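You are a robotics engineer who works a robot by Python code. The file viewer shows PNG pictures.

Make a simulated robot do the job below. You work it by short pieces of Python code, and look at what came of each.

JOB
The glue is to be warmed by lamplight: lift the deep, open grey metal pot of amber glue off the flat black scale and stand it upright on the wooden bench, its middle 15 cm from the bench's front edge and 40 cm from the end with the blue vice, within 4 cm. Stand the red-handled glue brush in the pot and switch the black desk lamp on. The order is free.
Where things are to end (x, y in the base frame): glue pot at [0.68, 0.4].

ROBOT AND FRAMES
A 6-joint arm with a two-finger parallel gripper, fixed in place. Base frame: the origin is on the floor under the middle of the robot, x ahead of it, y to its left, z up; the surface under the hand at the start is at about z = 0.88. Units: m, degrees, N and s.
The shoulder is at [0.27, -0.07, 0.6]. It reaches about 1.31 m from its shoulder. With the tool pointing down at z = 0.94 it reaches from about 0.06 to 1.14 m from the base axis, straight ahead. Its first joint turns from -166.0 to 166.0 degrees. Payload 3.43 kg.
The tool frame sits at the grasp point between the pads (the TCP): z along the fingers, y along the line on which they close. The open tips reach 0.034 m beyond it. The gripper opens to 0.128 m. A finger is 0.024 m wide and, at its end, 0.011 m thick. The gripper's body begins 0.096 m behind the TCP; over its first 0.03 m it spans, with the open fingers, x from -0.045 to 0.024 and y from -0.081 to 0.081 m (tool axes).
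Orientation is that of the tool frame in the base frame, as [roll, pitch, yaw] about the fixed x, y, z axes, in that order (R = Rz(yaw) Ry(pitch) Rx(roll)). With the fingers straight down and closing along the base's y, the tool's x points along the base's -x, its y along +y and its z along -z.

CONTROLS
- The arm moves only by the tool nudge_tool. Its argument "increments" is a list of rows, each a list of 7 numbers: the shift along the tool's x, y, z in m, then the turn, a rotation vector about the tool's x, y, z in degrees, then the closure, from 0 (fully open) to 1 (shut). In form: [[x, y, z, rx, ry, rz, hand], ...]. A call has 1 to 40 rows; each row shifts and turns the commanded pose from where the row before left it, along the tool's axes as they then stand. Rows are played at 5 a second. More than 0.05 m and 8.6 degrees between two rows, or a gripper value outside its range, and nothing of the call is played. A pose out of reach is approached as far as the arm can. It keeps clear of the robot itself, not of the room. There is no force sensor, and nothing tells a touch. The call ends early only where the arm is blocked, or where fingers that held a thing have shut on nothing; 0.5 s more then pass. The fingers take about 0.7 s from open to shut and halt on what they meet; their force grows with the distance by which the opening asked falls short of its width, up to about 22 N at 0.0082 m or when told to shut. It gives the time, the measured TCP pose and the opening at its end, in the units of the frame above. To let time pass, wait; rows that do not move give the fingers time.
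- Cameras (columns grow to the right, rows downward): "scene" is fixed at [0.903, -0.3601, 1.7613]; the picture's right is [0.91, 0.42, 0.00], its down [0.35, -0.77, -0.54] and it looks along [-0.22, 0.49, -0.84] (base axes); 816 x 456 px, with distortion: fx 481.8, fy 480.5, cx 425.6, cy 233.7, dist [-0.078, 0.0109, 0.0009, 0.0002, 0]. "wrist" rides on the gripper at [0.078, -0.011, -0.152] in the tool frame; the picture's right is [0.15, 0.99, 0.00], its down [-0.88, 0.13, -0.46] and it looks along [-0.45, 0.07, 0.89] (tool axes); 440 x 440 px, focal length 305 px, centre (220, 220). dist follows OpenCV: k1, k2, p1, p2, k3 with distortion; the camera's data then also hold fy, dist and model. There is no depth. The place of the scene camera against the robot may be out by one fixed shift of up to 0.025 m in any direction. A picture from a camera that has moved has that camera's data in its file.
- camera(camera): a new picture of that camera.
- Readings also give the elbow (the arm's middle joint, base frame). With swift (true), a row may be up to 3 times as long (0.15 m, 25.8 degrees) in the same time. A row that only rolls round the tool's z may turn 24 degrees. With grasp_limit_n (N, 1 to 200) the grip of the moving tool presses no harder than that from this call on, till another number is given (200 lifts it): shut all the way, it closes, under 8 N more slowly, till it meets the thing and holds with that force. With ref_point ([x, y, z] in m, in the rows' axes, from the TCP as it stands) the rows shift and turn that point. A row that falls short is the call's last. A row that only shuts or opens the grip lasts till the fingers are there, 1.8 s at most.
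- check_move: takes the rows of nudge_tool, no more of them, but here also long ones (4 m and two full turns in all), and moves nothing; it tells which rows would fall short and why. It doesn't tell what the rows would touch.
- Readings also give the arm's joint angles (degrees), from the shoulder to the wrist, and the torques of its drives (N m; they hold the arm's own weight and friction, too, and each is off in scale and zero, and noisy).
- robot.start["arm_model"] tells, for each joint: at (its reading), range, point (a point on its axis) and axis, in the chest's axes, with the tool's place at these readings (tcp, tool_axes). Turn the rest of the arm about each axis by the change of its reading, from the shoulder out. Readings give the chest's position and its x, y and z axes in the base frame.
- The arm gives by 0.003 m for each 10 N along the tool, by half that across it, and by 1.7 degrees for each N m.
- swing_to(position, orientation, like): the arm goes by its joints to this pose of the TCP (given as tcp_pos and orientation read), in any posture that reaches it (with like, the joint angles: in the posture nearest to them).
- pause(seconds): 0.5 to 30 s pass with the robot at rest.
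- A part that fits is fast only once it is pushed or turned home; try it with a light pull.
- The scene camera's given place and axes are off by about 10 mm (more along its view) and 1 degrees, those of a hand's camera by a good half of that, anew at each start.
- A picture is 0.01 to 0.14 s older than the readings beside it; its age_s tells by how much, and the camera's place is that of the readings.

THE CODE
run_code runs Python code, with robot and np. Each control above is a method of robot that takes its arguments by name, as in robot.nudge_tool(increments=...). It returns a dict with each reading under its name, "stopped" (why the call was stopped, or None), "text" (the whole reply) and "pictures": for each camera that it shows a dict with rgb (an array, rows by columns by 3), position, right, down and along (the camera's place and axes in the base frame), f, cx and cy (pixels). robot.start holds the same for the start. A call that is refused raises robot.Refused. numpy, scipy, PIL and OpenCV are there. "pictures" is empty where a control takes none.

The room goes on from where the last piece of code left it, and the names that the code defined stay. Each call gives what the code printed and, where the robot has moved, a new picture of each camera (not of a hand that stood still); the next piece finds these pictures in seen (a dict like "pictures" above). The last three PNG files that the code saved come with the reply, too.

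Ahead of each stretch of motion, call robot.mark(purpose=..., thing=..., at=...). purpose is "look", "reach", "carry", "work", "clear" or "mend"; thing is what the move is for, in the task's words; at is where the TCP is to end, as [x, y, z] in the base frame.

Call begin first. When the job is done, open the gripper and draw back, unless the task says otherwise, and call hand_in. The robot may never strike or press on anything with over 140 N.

Request:
begin()

```text
The code runs in /workdir/runs/start0.
time_s: 0.0
tcp_pos: [0.6534, -0.2043, 1.1578]
orientation: [179.9, 0.0, 180.0]
gripper_width: 0.1281
joint angles: [19.2, -6.9, 0.0, 73.1, 0.0, 113.7, -19.2]
joint torques: [-0.24, -11.82, 0.2, -15.55, 0.0, 0.05, 0.01]
elbow: [0.2472, -0.0618, 1.1743]
chest position: [0.2712, -0.0006, 0.5983]
chest axes: [[1.0, 0.0004, -0.0013], [-0.0004, 1.0, 0.0009], [0.0013, -0.0009, 1.0]]
at 0 s; pictures: scene, wrist
```

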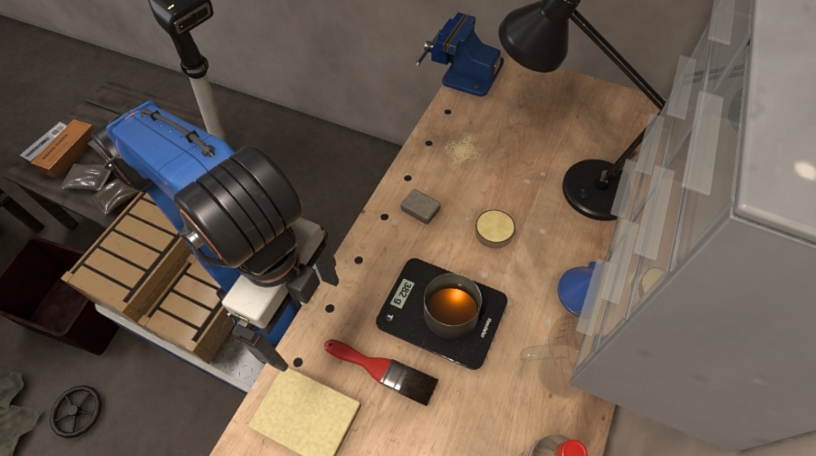

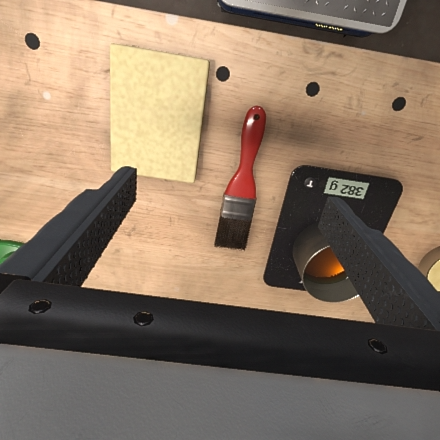

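```python
import cv2, json
from PIL import Image
s=robot.start
print(s.keys())
print(s['text'])
print(s['arm_model'])
for k,p in s['pictures'].items():
    print(k,{a:b for a,b in p.items() if a!='rgb'})
im=s['pictures']['scene']['rgb']
Image.fromarray(im).resize((1632,912),Image.LANCZOS).save('a.png')
Image.fromarray(im[0:260,480:816]).resize((1344,1040),Image.LANCZOS).save('b.png')
Image.fromarray(s['pictures']['wrist']['rgb']).resize((1100,1100),Image.LANCZOS).save('c.png')
```

```text
dict_keys(['stopped', 'text', 'time_s', 'tcp_pos', 'orientation', 'gripper_width', 'joint angles', 'joint torques', 'elbow', 'chest position', 'chest axes', 'pictures', 'arm_model'])
time_s: 0.0
tcp_pos: [0.6534, -0.2043, 1.1578]
orientation: [179.9, 0.0, 180.0]
gripper_width: 0.1281
joint angles: [19.2, -6.9, 0.0, 73.1, 0.0, 113.7, -19.2]
joint torques: [-0.24, -11.82, 0.2, -15.55, 0.0, 0.05, 0.01]
elbow: [0.2472, -0.0618, 1.1743]
chest position: [0.2712, -0.0006, 0.5983]
chest axes: [[1.0, 0.0004, -0.0013], [-0.0004, 1.0, 0.0009], [0.0013, -0.0009, 1.0]]
{'at': [19.19, -6.91, 0.0, 73.1, 0.03, 113.74, -19.19], 'range': [[-164.0, 164.0], [-84.0, 118.0], [0.0, 0.0], [2.0, 147.0], [-164.0, 164.0], [-115.0, 115.0], [-172.0, 172.0]], 'point': [[-0.0006, -0.0696, -0.1634], [-0.0008, -0.0695, 0.0016], [-0.0206, -0.0625, 0.1721], [-0.0245, -0.0609, 0.5752], [0.093, -0.1018, 0.6795], [0.3793, -0.2014, 0.8138], [0.3795, -0.2015, 0.7438]], 'axis': [[0.0013, -0.0009, -1.0], [0.3288, 0.9444, -0.0004], [0.0, 0.0, 0.0], [0.3288, 0.9444, -0.0004], [0.8635, -0.3004, 0.4051], [0.3286, 0.9445, 0.0], [0.0027, -0.0009, -1.0]], 'slides': [False, False, False, False, False, False, False], 'tcp': [0.38, -0.2017, 0.5628], 'tool_axes': [[-1.0, -0.0001, -0.0027], [-0.0001, 1.0, -0.0009], [0.0027, -0.0009, -1.0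]]}
scene {'position': array([ 0.903 , -0.3601,  1.7613]), 'right': array([0.9097, 0.4152, 0.    ]), 'down': array([ 0.3492, -0.765 , -0.5412]), 'along': array([-0.2247,  0.4923, -0.8409]), 'f': 481.8, 'cx': 425.6, 'cy': 233.7, 'fy': 480.5, 'dist': array([-0.078 ,  0.0109,  0.0009,  0.0002,  0.    ]), 'model': 'radial', 'age_s': 0.086}
wrist {'position': array([ 0.5761, -0.2153,  1.3113]), 'right': array([-1.456e-01,  9.893e-01,  5.000e-04]), 'down': array([0.8803, 0.1293, 0.4564]), 'along': array([ 0.4516,  0.0669, -0.8898]), 'f': 304.8, 'cx': 220.0, 'cy': 220.0, 'age_s': 0.021}
at 0 s; pictures: a.png, b.png, c.png
```

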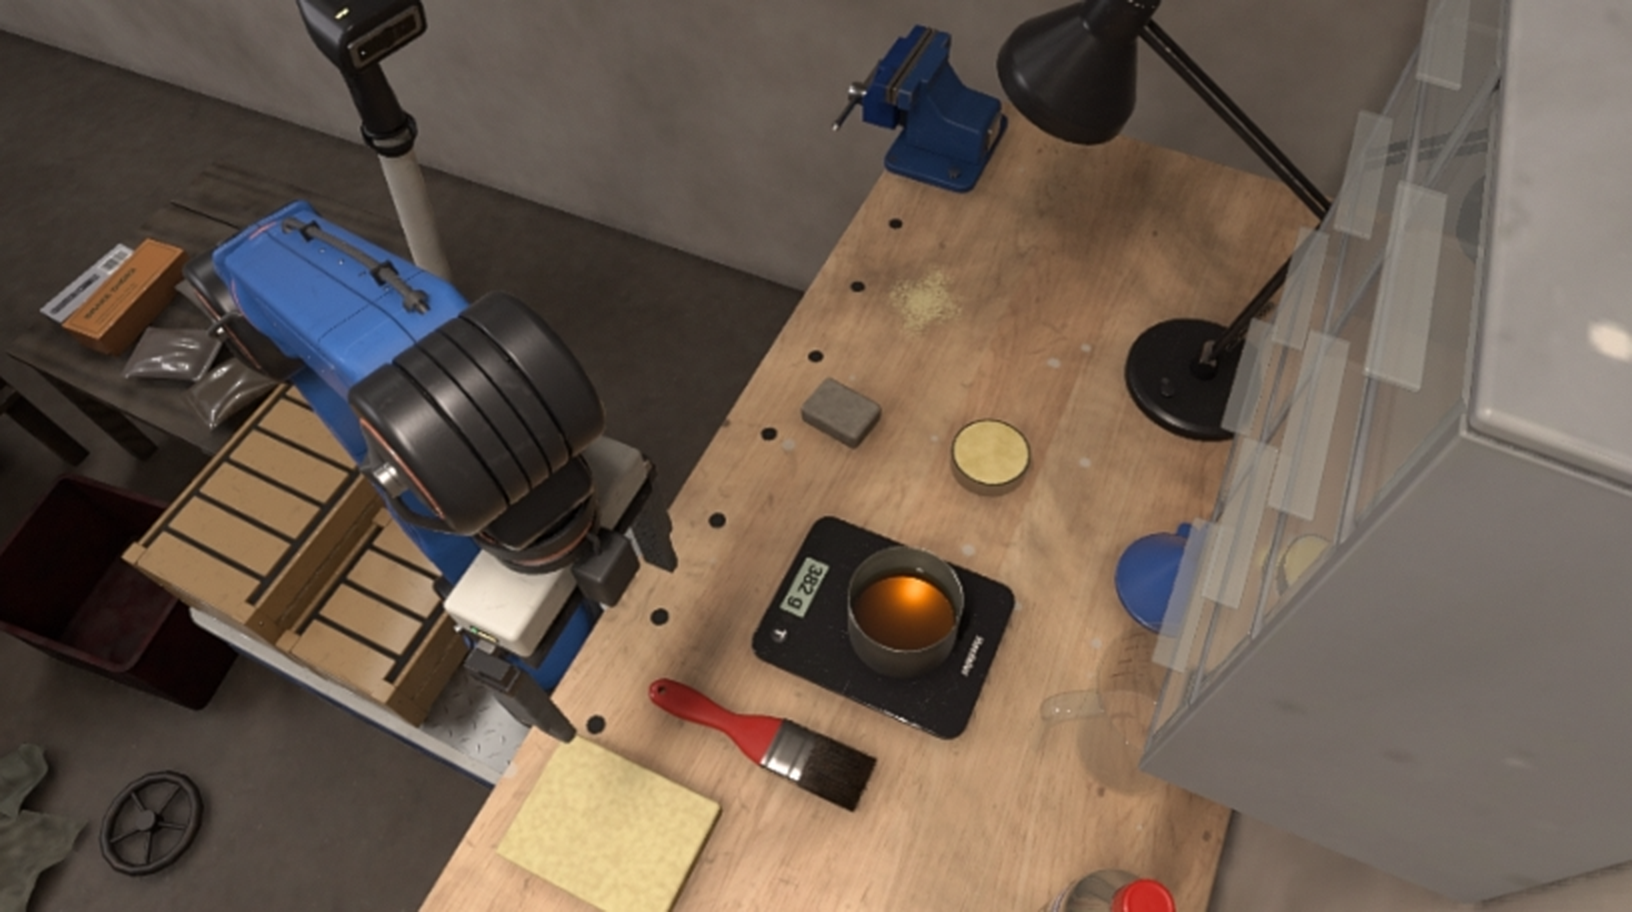

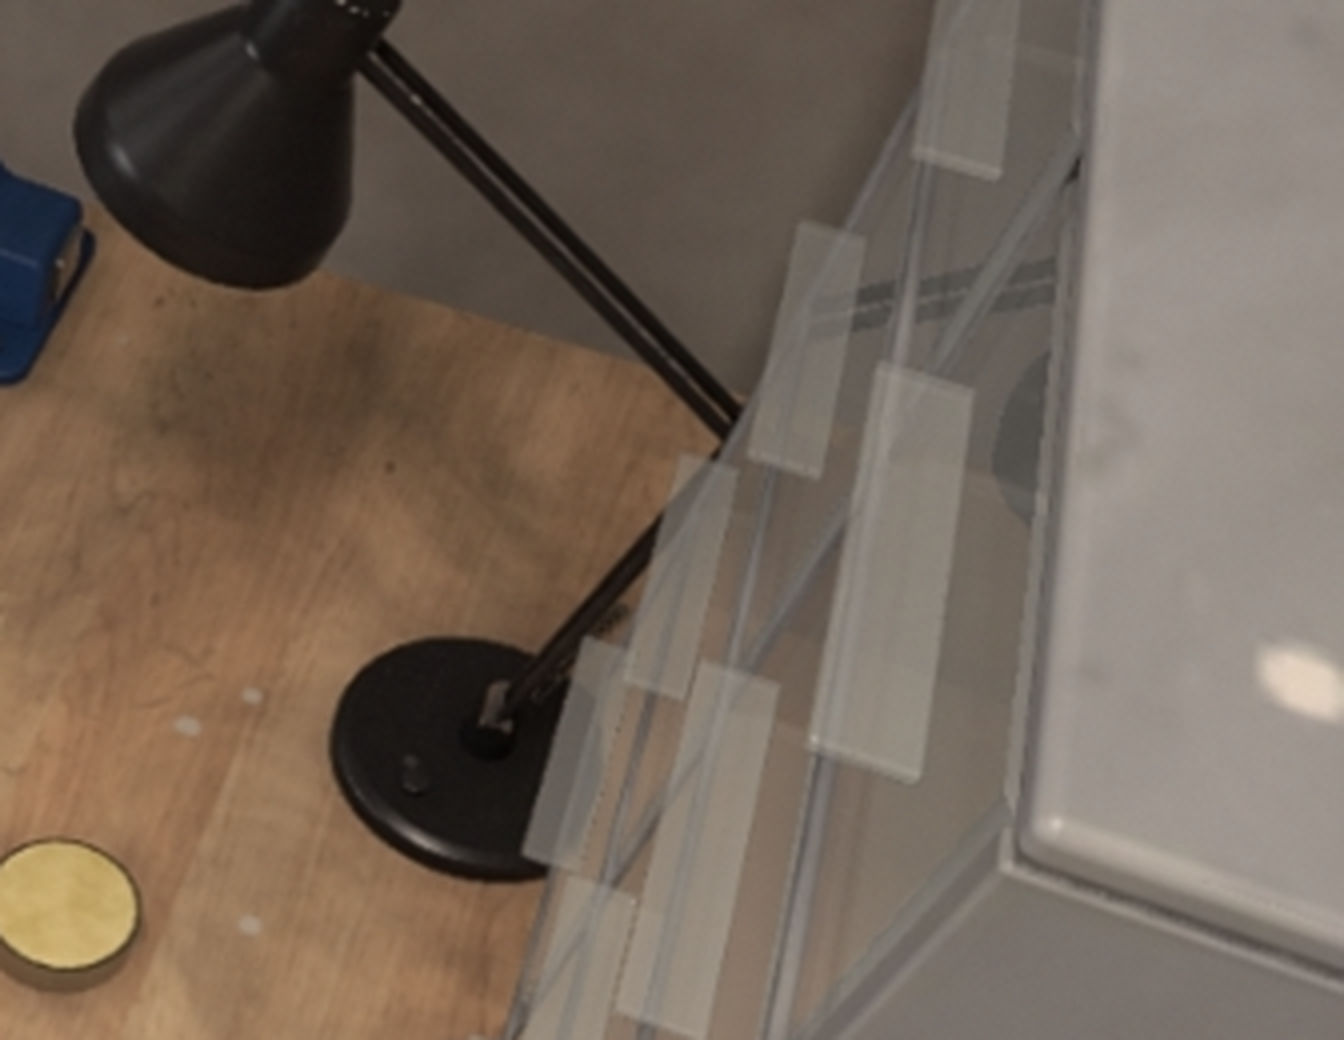

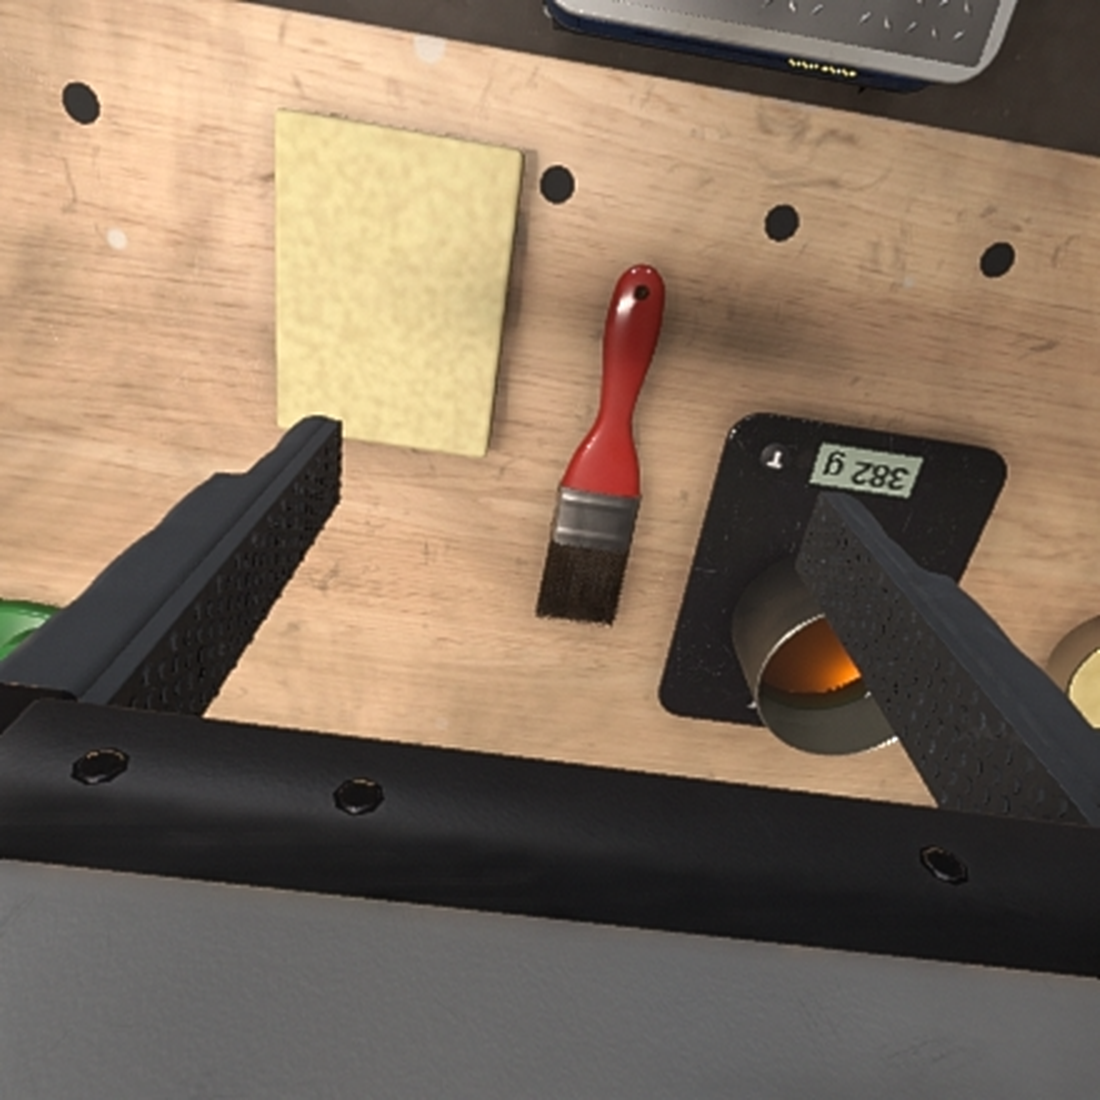

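```python
from scipy.spatial.transform import Rotation as Rot
np.set_printoptions(precision=4,suppress=True)
def KD(p):
    K=np.array([[p['f'],0,p['cx']],[0,p.get('fy',p['f']),p['cy']],[0,0,1.]])
    D=np.array(p.get('dist',np.zeros(5)),float)
    return K,D
def ray(p,u,v):
    K,D=KD(p)
    x,y=cv2.undistortPoints(np.array([[[u,v]]],float),K,D)[0,0]
    d=x*np.array(p['right'])+y*np.array(p['down'])+np.array(p['along'])
    return np.array(p['position'],float),d/np.linalg.norm(d)
def onz(p,u,v,z):
    o,d=ray(p,u,v); return o+d*(z-o[2])/d[2]
def proj(p,X):
    X=np.atleast_2d(np.array(X,float))-np.array(p['position'])
    C=X@np.array([p['right'],p['down'],p['along']]).T
    K,D=KD(p)
    return cv2.projectPoints(C.reshape(-1,1,3),np.zeros(3),np.zeros(3),K,D)[0].reshape(-1,2)
def tri(*obs):
    A=np.zeros((3,3));b=np.zeros(3);rs=[]
    for p,u,v in obs:
        o,d=ray(p,u,v);M=np.eye(3)-np.outer(d,d);A+=M;b+=M@o;rs.append((o,M))
    X=np.linalg.solve(A,b)
    return X,[round(float(np.linalg.norm(M@(X-o))),4) for o,M in rs]
S0=s['pictures']['scene'];W0=s['pictures']['wrist']
pts={'h1':((596/2,724/2),(557/2.5,184/2.5)),'h2':((659.5/2,617/2),(782/2.5,222/2.5)),'h3':((717/2,520/2),(997/2.5,259/2.5)),
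'bhole':((663/2,689/2),(642/2.5,292/2.5)),'T':((778/2,635/2),(775/2.5,458/2.5)),'bris1':((855/2,809/2),(537/2.5,616/2.5)),'bris2':((876/2,762/2),(613/2.5,624/2.5)),
'cloth':((720/2,806/2),(486/2.5,455/2.5))}
for k,(a,b) in pts.items():
    print(k,tri((S0,*a),(W0,*b)),onz(S0,*a,.88),onz(W0,*b,.88))
def crop(p,box,sc,name,marks=None,gamma=1):
    x0,y0,x1,y1=box
    a=p['rgb'][y0:y1,x0:x1]
    if gamma!=1: a=(255*(a/255.)**gamma).astype(np.uint8)
    a=np.array(Image.fromarray(a).resize((int((x1-x0)*sc),int((y1-y0)*sc)),Image.BICUBIC))
    if marks is not None:
        for u,v in marks:
            cv2.circle(a,(int(round((u-x0)*sc)),int(round((v-y0)*sc))),2,(0,255,0),-1)
    Image.fromarray(a).save(name)
crop(S0,(310,240,530,420),6,'a.png',gamma=.7)
crop(W0,(200,90,420,320),5,'b.png',gamma=.7)
crop(S0,(550,140,650,230),10,'c.png',gamma=.55)
```

```text
h1 (array([ 0.5855, -0.211 ,  0.9229]), [0.0006, 0.0006]) [ 0.569 -0.204  0.88 ] [ 0.5868 -0.2099  0.88  ]
h2 (array([ 0.5863, -0.1022,  0.9281]), [0.0028, 0.0028]) [ 0.5679 -0.0843  0.88  ] [ 0.5874 -0.0912  0.88  ]
h3 (array([0.5856, 0.0106, 0.9228]), [0.0068, 0.0068]) [0.5664 0.0372 0.88  ] [0.5883 0.0271 0.88  ]
bhole (array([ 0.6259, -0.1618,  0.9319]), [0.0017, 0.0017]) [ 0.6089 -0.1475  0.88  ] [ 0.6323 -0.1564  0.88  ]
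T (array([ 0.6973, -0.0744,  0.9336]), [0.0034, 0.0034]) [ 0.6836 -0.0521  0.88  ] [ 0.7141 -0.0585  0.88  ]
bris1 (array([ 0.8241, -0.1837,  0.9152]), [0.0031, 0.0031]) [ 0.8214 -0.1731  0.88  ] [ 0.8451 -0.1842  0.88  ]
bris2 (array([ 0.8242, -0.1373,  0.9126]), [0.002, 0.002]) [ 0.8213 -0.1266  0.88  ] [ 0.844 -0.133  0.88 ]
cloth (array([ 0.7205, -0.2284,  0.9253]), [0.0001, 0.0001]) [ 0.7106 -0.2212  0.88  ] [ 0.7374 -0.23    0.88  ]
at 0 s; pictures: a.png, b.png, c.png
```

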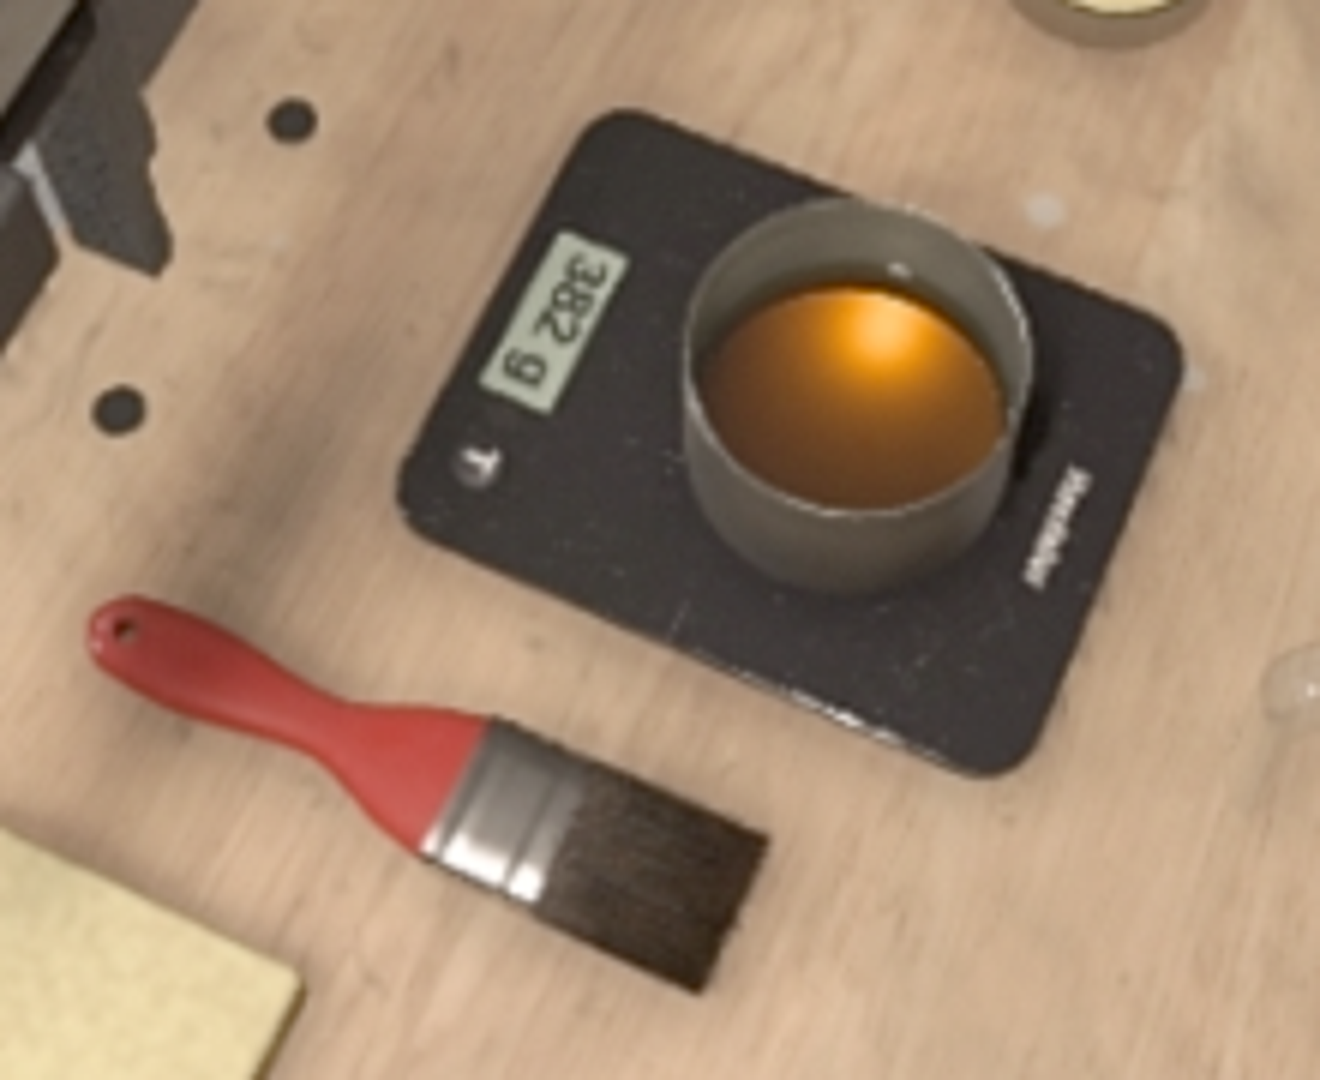

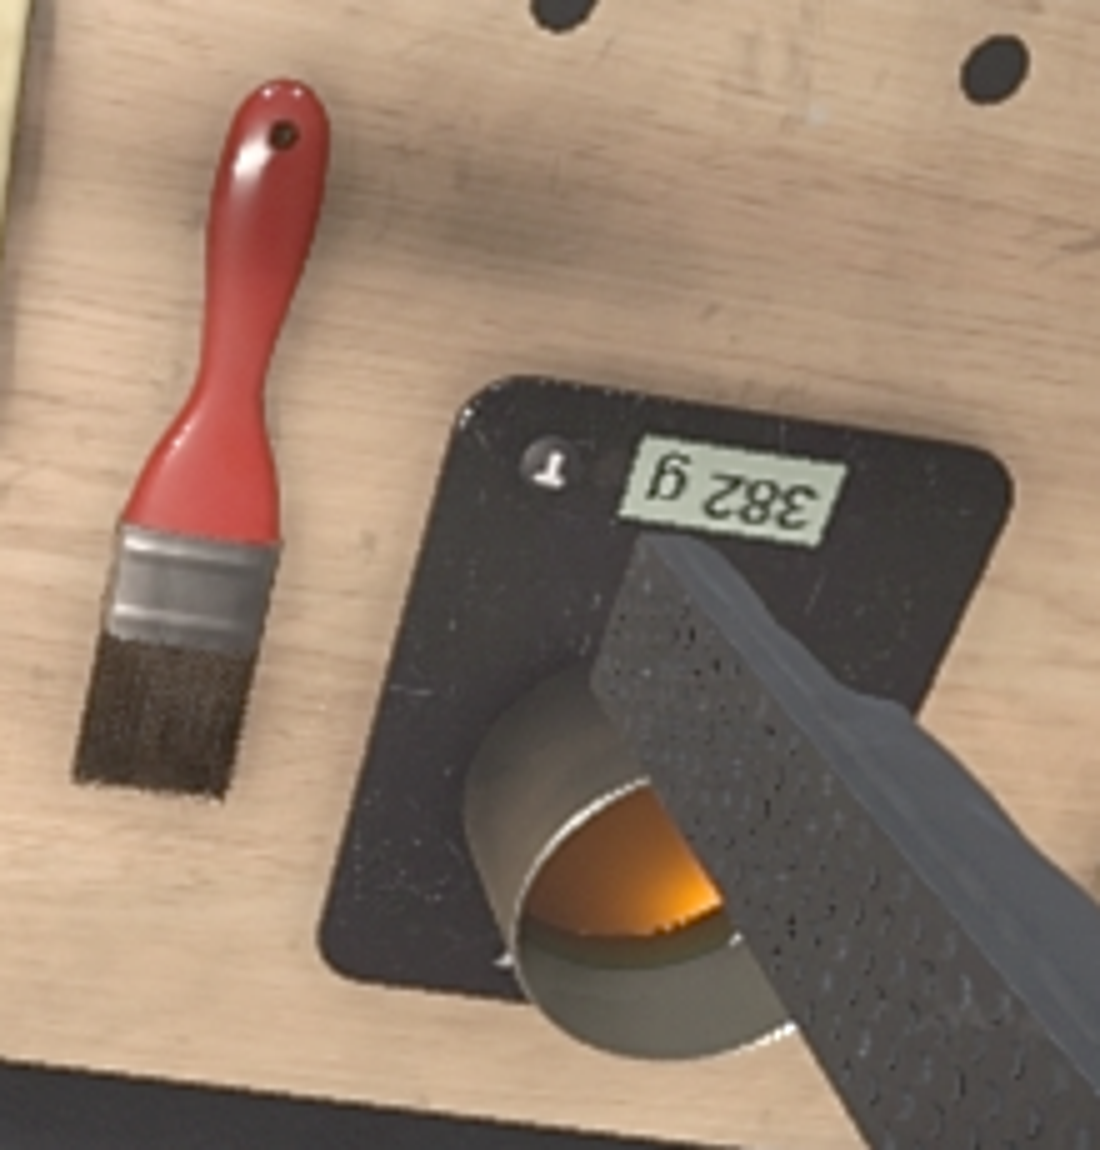

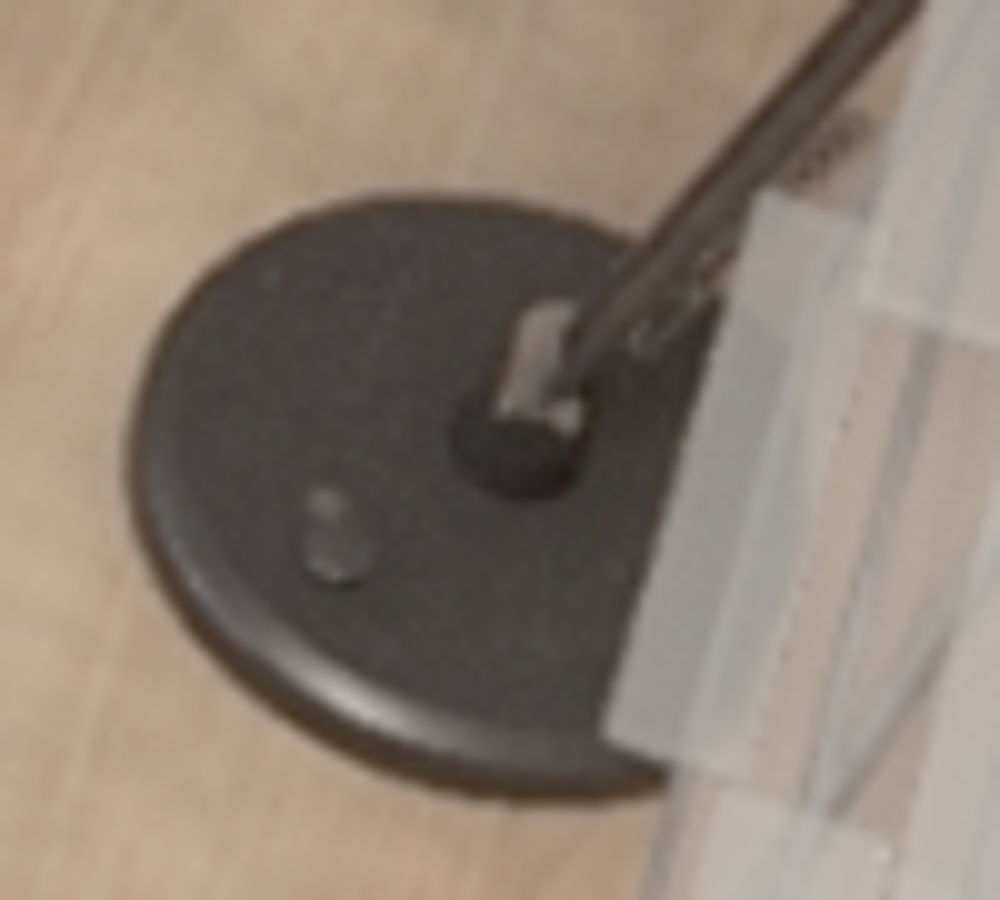

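```python
for uv in [(240/2.5,0),(1100/2.5,157/2.5)]: print('edge w',onz(W0,*uv,.88))
for uv in [(210,456),(443,86),(562.5,68.5),(641,90),(603,456),(616,405)]: print('edge s',onz(S0,*uv,.88))
for uv in [(298,362),(329.7,308.5),(358.5,260),(384.5,217),(407.8,178),(428.7,143),(447.8,111.7)]: print('hole',onz(S0,*uv,.88))
T=np.array(s['tcp_pos'])
tips=[T+[dx,dy,-0.034] for dx in(-.012,.012) for dy in(-.075,-.064,.064,.075)]
print(proj(S0,tips),proj(W0,tips))
crop(S0,(200,200,360,390),6,'a.png',marks=proj(S0,tips),gamma=.7)
crop(W0,(0,100,440,360),3,'b.png',marks=proj(W0,tips),gamma=.7)
for z in (.88,.9,.91): print('lamp btn',onz(S0,583.6,194.5,z),'post',onz(S0,602,184,z))
for z in (1.1,1.15,1.2,1.25,1.3,1.35): print('shade',onz(S0,533,42,z),onz(S0,499,33,z),onz(S0,567,52,z),'elbow',onz(S0,664,108,z))
print('sanding',onz(S0,420,205,.9),'tin',onz(S0,495,226,.91),'dust',onz(S0,462,150,.88))
crop(S0,(400,0,720,240),4,'c.png',gamma=.7,marks=proj(S0,[[.66,.407,.88]]))
```

```text
edge w [ 0.532 -0.367  0.88 ]
edge w [0.5349 0.0586 0.88  ]
edge s [ 0.5194 -0.412   0.88  ]
edge s [0.5104 0.6147 0.88  ]
edge s [0.7893 0.8295 0.88  ]
edge s [1.0134 0.8366 0.88  ]
edge s [ 1.1318 -0.1305  0.88  ]
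edge s [ 1.132  -0.0362  0.88  ]
hole [ 0.569 -0.204  0.88 ]
hole [ 0.5678 -0.0843  0.88  ]
hole [0.5664 0.0372 0.88  ]
hole [0.5658 0.1582 0.88  ]
hole [0.5644 0.2807 0.88  ]
hole [0.5629 0.4036 0.88  ]
hole [0.5622 0.5265 0.88  ]
[[272.6539 376.9511]
 [277.1663 369.6612]
 [325.5028 291.9151]
 [329.3153 285.8095]
 [287.7127 384.5972]
 [292.1566 377.182 ]
 [339.6824 298.1511]
 [343.4247 291.9488]] [[104.2722 162.2816]
 [121.9196 164.7507]
 [317.787  192.1549]
 [333.8448 194.4015]
 [105.2048 197.1053]
 [121.9095 199.3171]
 [307.7723 223.9264]
 [323.0473 225.9489]]
lamp btn [0.9556 0.4066 0.88  ] post [0.9879 0.456  0.88  ]
lamp btn [0.9544 0.3892 0.9   ] post [0.986  0.4375 0.9   ]
lamp btn [0.9538 0.3805 0.91  ] post [0.985  0.4282 0.91  ]
shade [0.7324 0.595  1.1   ] [0.6517 0.5939 1.1   ] [0.8116 0.5931 1.1   ] elbow [1.039  0.5036 1.1   ]
shade [0.7453 0.5228 1.15  ] [0.6707 0.5218 1.15  ] [0.8186 0.521  1.15  ] elbow [1.0287 0.4383 1.15  ]
shade [0.7582 0.4505 1.2   ] [0.6897 0.4497 1.2   ] [0.8255 0.449  1.2   ] elbow [1.0184 0.373  1.2   ]
shade [0.7711 0.3783 1.25  ] [0.7087 0.3775 1.25  ] [0.8324 0.3769 1.25  ] elbow [1.0081 0.3077 1.25  ]
shade [0.784  0.3061 1.3   ] [0.7277 0.3054 1.3   ] [0.8393 0.3048 1.3   ] elbow [0.9979 0.2424 1.3   ]
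shade [0.7969 0.2339 1.35  ] [0.7467 0.2333 1.35  ] [0.8462 0.2327 1.35  ] elbow [0.9876 0.1771 1.35  ]
sanding [0.6301 0.2079 0.9   ] tin [0.8017 0.2173 0.91  ] dust [0.647  0.4163 0.88  ]
at 0 s; pictures: a.png, b.png, c.png
```

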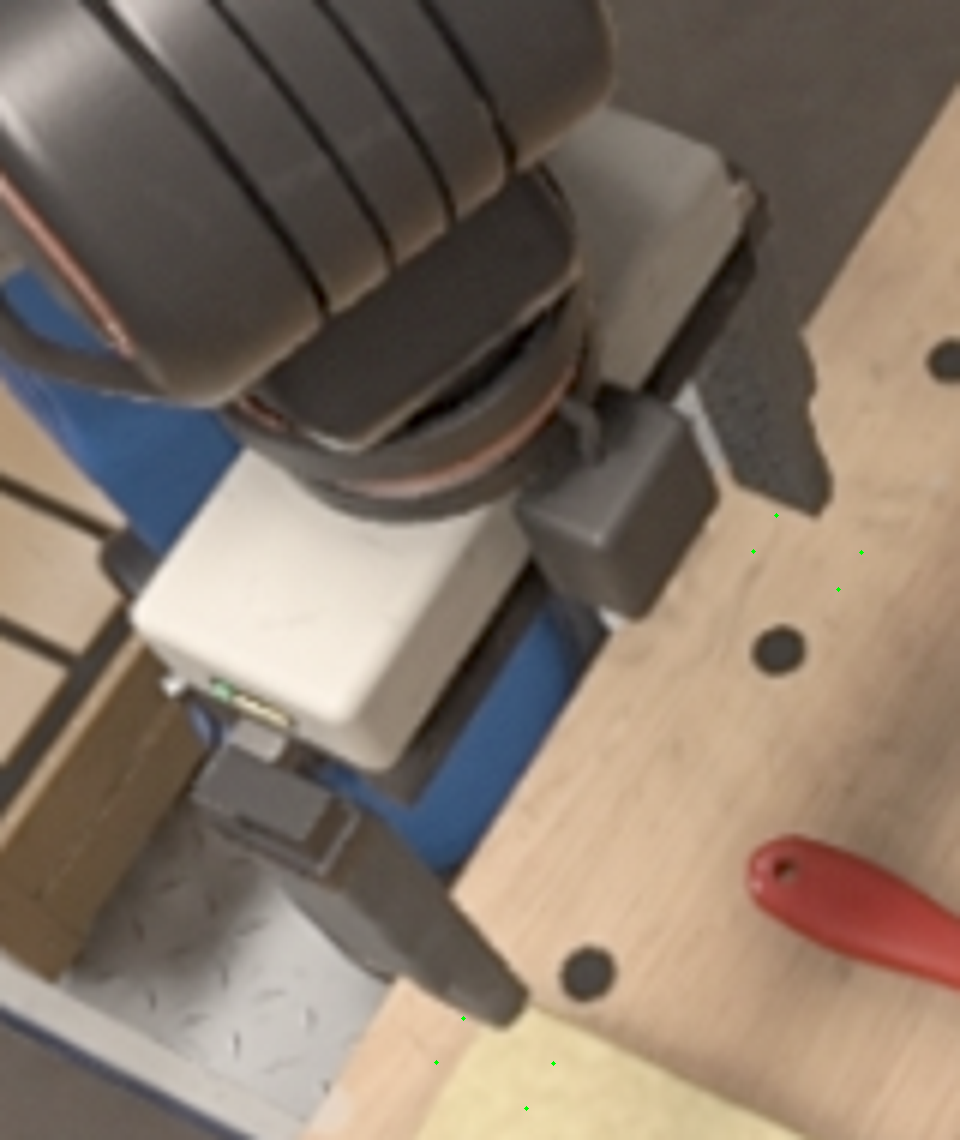

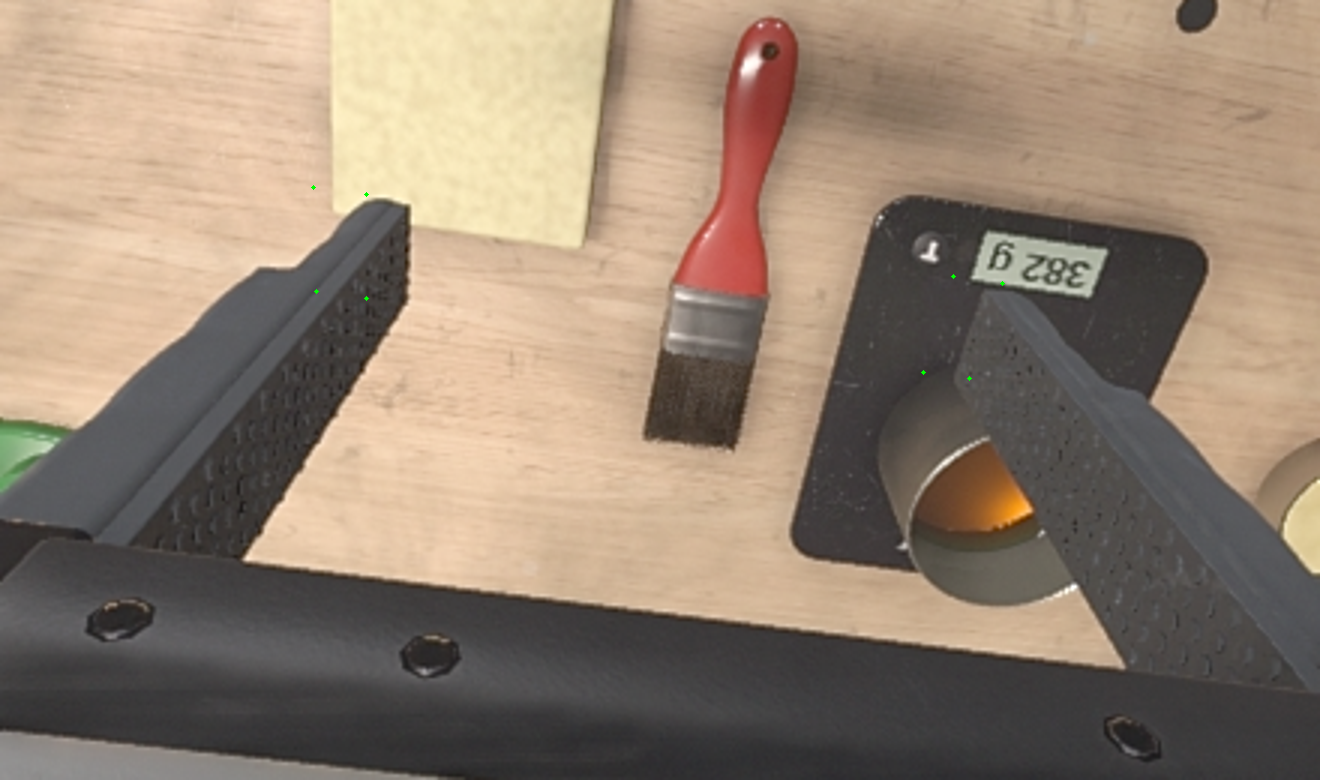

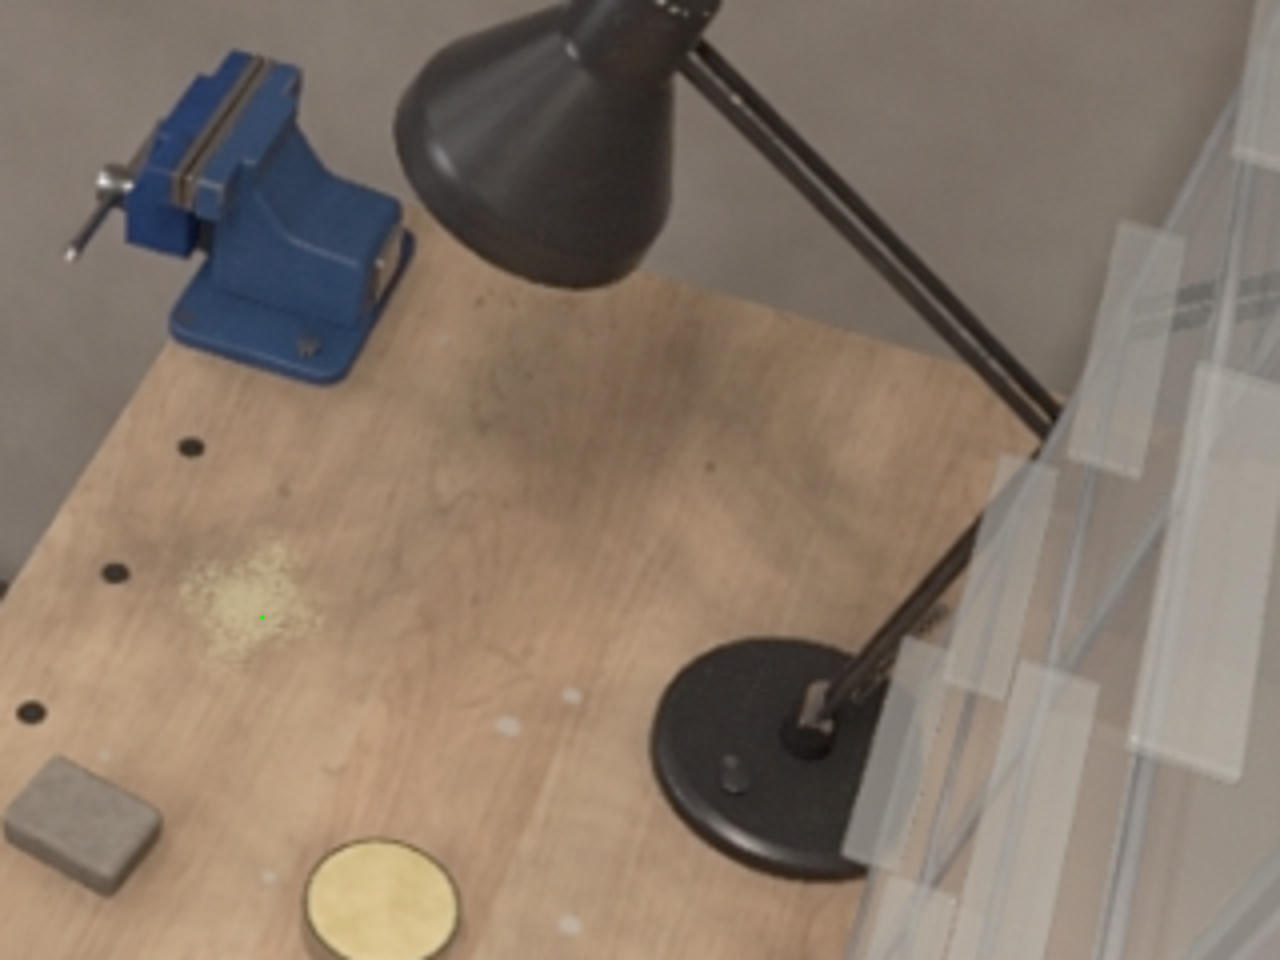

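```python
from scipy.optimize import least_squares
def Rof(r): return Rot.from_euler('xyz',r['orientation'],degrees=True).as_matrix()
def blob(p,u,v,r,dark=True):
    g=p['rgb'].astype(float).mean(2) if dark else p['rgb'][...,2].astype(float)
    x0,y0=int(u-r),int(v-r);a=g[y0:y0+2*r+1,x0:x0+2*r+1]
    bg=np.median(np.r_[a[0],a[-1],a[:,0],a[:,-1]]);w=(bg-a) if dark else (a-bg)
    w=np.clip((w/w.max()-.25)/.5,0,1);yy,xx=np.mgrid[:a.shape[0],:a.shape[1]]
    return (x0+.5+(w*xx).sum()/w.sum(),y0+.5+(w*yy).sum()/w.sum())
FR={'S0':(S0,'s',s),'W0':(W0,'w',s)}
OB=[]
for i,uv in enumerate([(298,362),(329.7,308.5),(358.5,260),(384.5,217),(407.8,178),(428.7,143),(447.8,111.7)]):
    OB.append(('S0',('hole',i),blob(S0,*uv,7),.3))
for i,uv in [(-2,(32.5,41)),(0,(222.8,73.6)),(1,(312.8,88.8)),(2,(398.8,103.6))]:
    OB.append(('W0',('hole',i),blob(W0,*uv,12),.3))
OB+=[('W0',('tip',1,-1,0),(136.7,168.3),1),('W0',('tip',-1,-1,0),(136.3,199.3),1),('W0',('tip',1,1,0),(328.3,196.7),1),('W0',('tip',-1,1,0),(318.3,226),1),
('S0',('tip',1,1,0),(200+738/6,200+483/6),1),('S0',('tip',-1,1,0),(200+818/6,200+518/6),1),('S0',('tip',-1,-1,0),(200+528/6,200+995/6),1.5)]
for n,a,b in [('T',(478,463),(550,466)),('d1',(563,231),(847,463)),('d2',(629,256),(820,545)),('d3',(548,413),(617,517)),('d4',(479,385),(645,434)),('bh',(125,629),(284,134)),('br1',(700,993),(73,780)),('br2',(768,838),(226,797)),('f1',(421,851),(122,524)),('f2',(494,717),(279,541))]:
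    OB+=[('S0',('free',n),(310+a[0]/6,240+a[1]/6),.6),('W0',('free',n),(200+b[0]/5,90+b[1]/5),.7)]
OB+=[('S0',('front',),(210,456),1),('S0',('front',),(443,86),1),('W0',('front',),(96,0),1),('W0',('front',),(440,62.8),1),('S0',('end',),(562.5,68.5),1),('S0',('end',),(641,90),1)]
def corr(p,kind,x=None):
    x=CAL if x is None else x
    d=x[0:6] if kind=='s' else x[6:12]
    A=np.array([p['right'],p['down'],p['along']]).T
    q=dict(p);q['position']=np.array(p['position'])+A@d[:3]
    B=A@Rot.from_rotvec(d[3:]).as_matrix()
    q['right'],q['down'],q['along']=B.T
    return q
def BA(verbose=True):
    global CAL,PT,ZB
    names=sorted({o[1] for o in OB if o[1][0] in('free','plane')})
    x0=[0]*12+[.88,.585,-.21,.12,.53,.8,.011,0];idx={}
    for n in names:
        o=[o for o in OB if o[1]==n][0];X=onz(FR[o[0]][0],*o[2],.89 if n[0]=='free' else .88)
        idx[n]=len(x0);x0+=list(X if n[0]=='free' else X[:2])
    def res(x,split=False):
        C={k:corr(v[0],v[1],x) for k,v in FR.items()};r=[]
        for f,n,uv,sg in OB:
            c=C[f]
            if n[0]=='front': X=onz(c,*uv,x[12]);r.append(np.array([(X[0]-x[16]-x[19]*X[1])/.002]));continue
            if n[0]=='end': X=onz(c,*uv,x[12]);r.append(np.array([(X[1]-x[17]+x[19]*(X[0]-.68))/.004]));continue
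            if n[0]=='hole': y=x[14]+x[15]*n[1];X=[x[13]+x[19]*y,y,x[12]]
            elif n[0]=='tip':
                rd=FR[f][2];X=np.array(rd['tcp_pos'])+Rof(rd)@np.array([n[1]*x[18],n[2]*(rd['gripper_width']/2+n[3]),.034])
            elif n[0]=='free': X=x[idx[n]:idx[n]+3]
            else: X=[*x[idx[n]:idx[n]+2],x[12]]
            r.append((proj(c,X)[0]-uv)/sg)
        if split: return r
        pri=np.r_[x[:3]/.016,x[3:6]/.012,x[6:9]/.005,x[9:12]/.008,(x[12]-.88)/.005,(x[15]-.12)/.002,(x[16]-.53)/.004,(x[17]-.8)/.004,(x[18]-.011)/.001,x[19]/.003]
        return np.r_[np.concatenate(r),pri]
    so=least_squares(res,np.array(x0,float),x_scale=.01,loss='soft_l1',f_scale=2)
    x=so.x;CAL=x[:20];ZB=x[12];PT={n[1]:(x[i:i+3] if n[0]=='free' else np.r_[x[i:i+2],ZB]) for n,i in idx.items()}
    sd=np.sqrt(np.diag(np.linalg.pinv(so.jac.T@so.jac)))
    print('cost',so.cost,'\nscene',x[:3],np.degrees(x[3:6]),'\nwrist',x[6:9],np.degrees(x[9:12]),'\nbench',x[12:20],sd[12:20])
    if verbose:
        for n,i in idx.items():
            if n[0]=='free': print(n[1],PT[n[1]],sd[i:i+3])
    for o,r in zip(OB,res(x,True)):
        if np.abs(r).max()>2: print('big',o[0],o[1],r)
BA()
```

```text
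cost 11.119430560432352 
scene [ 0.0033  0.0053 -0.0044] [-0.9415  0.2008  0.1293] 
wrist [-0.0071  0.0001 -0.0039] [ 0.3848 -0.2496 -0.5444] 
bench [ 0.8783  0.5841 -0.2213  0.1197  0.5312  0.7981  0.0112  0.0001] [0.002  0.0016 0.001  0.0006 0.002  0.0039 0.0003 0.0025]
T [ 0.7046 -0.0753  0.899 ] [0.0016 0.0015 0.0036]
bh [ 0.6276 -0.1686  0.8925] [0.0016 0.0012 0.0038]
br1 [ 0.8358 -0.1948  0.8905] [0.0019 0.0012 0.0037]
br2 [ 0.8355 -0.1442  0.8887] [0.0019 0.0013 0.0038]
d1 [0.6922 0.0121 0.8932] [0.0017 0.002  0.0038]
d2 [0.7169 0.0116 0.8966] [0.0017 0.002  0.0037]
d3 [ 0.7172 -0.0507  0.8979] [0.0016 0.0016 0.0036]
d4 [ 0.692  -0.05    0.8957] [0.0016 0.0016 0.0037]
f1 [ 0.7432 -0.1929  0.8948] [0.0017 0.0011 0.0035]
f2 [ 0.7438 -0.1451  0.8883] [0.0017 0.0012 0.0036]
big W0 ('hole', 0) [ 2.453  -0.2379]
at 0 s; pictures: none, as the robot has not moved
```

```python
Sc=corr(S0,'s');Wc=corr(W0,'w')
sa=lambda a:(310+a[0]/6,240+a[1]/6); wb=lambda b:(200+b[0]/5,90+b[1]/5)
rimS=[sa(a) for a in [(686,360),(1032,360),(858,199),(858,514),(735,250),(980,245),(735,466),(985,465)]]
rimW=[wb(b) for b in [(645,779),(560,835),(517,925),(560,1020),(670,1059),(790,1028)]]
def fitcirc(obs,x0,z=None):
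    def r(x): return [np.linalg.norm(onz(c,*uv,x[2] if z is None else z)[:2]-x[:2])-x[3] for c,uv in obs]
    so=least_squares(r,x0);return so.x,np.abs(so.fun).max()
print(fitcirc([(Sc,u) for u in rimS]+[(Wc,u) for u in rimW],[.79,-.02,.97,.045]))
pot,_=fitcirc([(Sc,u) for u in rimS]+[(Wc,u) for u in rimW],[.79,-.02,.97,.045])
def circ(c,z,r,n=40): 
    t=np.linspace(0,2*np.pi,n,endpoint=False);return np.c_[c[0]+r*np.cos(t),c[1]+r*np.sin(t),np.full(n,z)]
crop(S0,(410,260,500,350),10,'a.png',marks=proj(Sc,np.r_[circ(pot,pot[2],pot[3]),circ(pot,.897,pot[3]),circ(pot,.935,pot[3]-.002)]),gamma=.7)
crop(W0,(280,210,380,310),10,'b.png',marks=proj(Wc,np.r_[circ(pot,pot[2],pot[3]),circ(pot,.897,pot[3]),circ(pot,.935,pot[3]-.002)]),gamma=.7)
for a,b in [((283,78),(283,78)),((228,130),(329,140)),((212,190),(320,205)),((206,260),(297,275)),((201,340),(270,350)),((194,385),(264,395)),((160,440),(272,455)),((122,524),(279,541)),((101,632),(256,652)),((73,780),(226,797))]:
    A=onz(Wc,*wb(a),.887);B=onz(Wc,*wb(b),.887);print((A+B)/2,np.linalg.norm(A-B))
print('cloth',onz(Wc,486/2.5,455/2.5,.89),onz(Wc,523/2.5,153/2.5,.89),'scale',onz(Wc,*wb((440,470)),.895),onz(Wc,*wb((325,900)),.895))
print('btn',onz(Sc,583.6,194.5,.905),'post',onz(Sc,602,184.5,.9),'back edge',onz(Sc,616,405,ZB))
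print('base',fitcirc([(Sc,(550+a/10,140+b/10)) for a,b in [(125,460),(200,280),(420,190),(630,240),(230,660),(400,765),(600,790),(815,550)]],[.99,.42,.9,.08],z=.89))
for z in (1.15,1.2,1.25): print('shade',onz(Sc,533,42,z),onz(Sc,499,33,z),onz(Sc,567,52,z),'elbow',onz(Sc,664,108,z))
for z in (1.2,1.25,1.3,1.35,1.4): print('cab',onz(Sc,571,383,z),onz(Sc,735,450,z),onz(Sc,612,213,z))
print('sanding',onz(Sc,420,203,.9),'tin',onz(Sc,495,226,.91),'jug',onz(Sc,522,355,.95),'funnel',onz(Sc,558,290,.885))
```

```text
(array([ 0.8084, -0.0179,  0.9634,  0.0516]), np.float64(0.0011459679755897734))
[ 0.6146 -0.171   0.887 ] 0.0
[ 0.6289 -0.1692  0.887 ] 0.02733591194315612
[ 0.6454 -0.1692  0.887 ] 0.02994077735829866
[ 0.6647 -0.1694  0.887 ] 0.025871367551162764
[ 0.687  -0.1696  0.887 ] 0.01999841195750963
[ 0.7003 -0.1689  0.887 ] 0.020560701898587202
[ 0.718  -0.1694  0.887 ] 0.033429287735345356
[ 0.7453 -0.169   0.887 ] 0.04792902430599716
[ 0.7827 -0.169   0.887 ] 0.049196348880551896
[ 0.8373 -0.1691  0.887 ] 0.050875522044845814
cloth [ 0.7319 -0.2399  0.89  ] [ 0.5726 -0.2398  0.89  ] scale [ 0.712  -0.1048  0.895 ] [ 0.8665 -0.1046  0.895 ]
btn [0.9693 0.3598 0.905 ] post [1.0014 0.4099 0.9   ] back edge [ 1.1464 -0.0544  0.8783]
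base (array([0.9959, 0.4052, 0.9   , 0.0838]), np.float64(0.00659173505296716))
shade [0.7628 0.4916 1.15  ] [0.6899 0.4901 1.15  ] [0.8344 0.4905 1.15  ] elbow [1.0407 0.4123 1.15  ]
shade [0.7747 0.4217 1.2   ] [0.7078 0.4203 1.2   ] [0.8405 0.4207 1.2   ] elbow [1.03   0.3488 1.2   ]
shade [0.7866 0.3517 1.25  ] [0.7257 0.3504 1.25  ] [0.8466 0.3508 1.25  ] elbow [1.0192 0.2853 1.25  ]
cab [ 1.005  -0.1637  1.2   ] [ 1.1975 -0.1633  1.2   ] [0.9944 0.0953 1.2   ]
cab [ 0.9964 -0.1816  1.25  ] [ 1.1718 -0.1812  1.25  ] [0.9868 0.0544 1.25  ]
cab [ 0.9879 -0.1995  1.3   ] [ 1.1461 -0.1991  1.3   ] [0.9791 0.0134 1.3   ]
cab [ 0.9793 -0.2174  1.35  ] [ 1.1205 -0.2171  1.35  ] [ 0.9715 -0.0275  1.35  ]
cab [ 0.9708 -0.2353  1.4   ] [ 1.0948 -0.235   1.4   ] [ 0.9639 -0.0684  1.4   ]
sanding [0.646  0.1906 0.9   ] tin [0.8177 0.1954 0.91  ] jug [ 0.956  -0.0615  0.95  ] funnel [0.9836 0.12   0.885 ]
at 0 s; pictures: a.png, b.png
```

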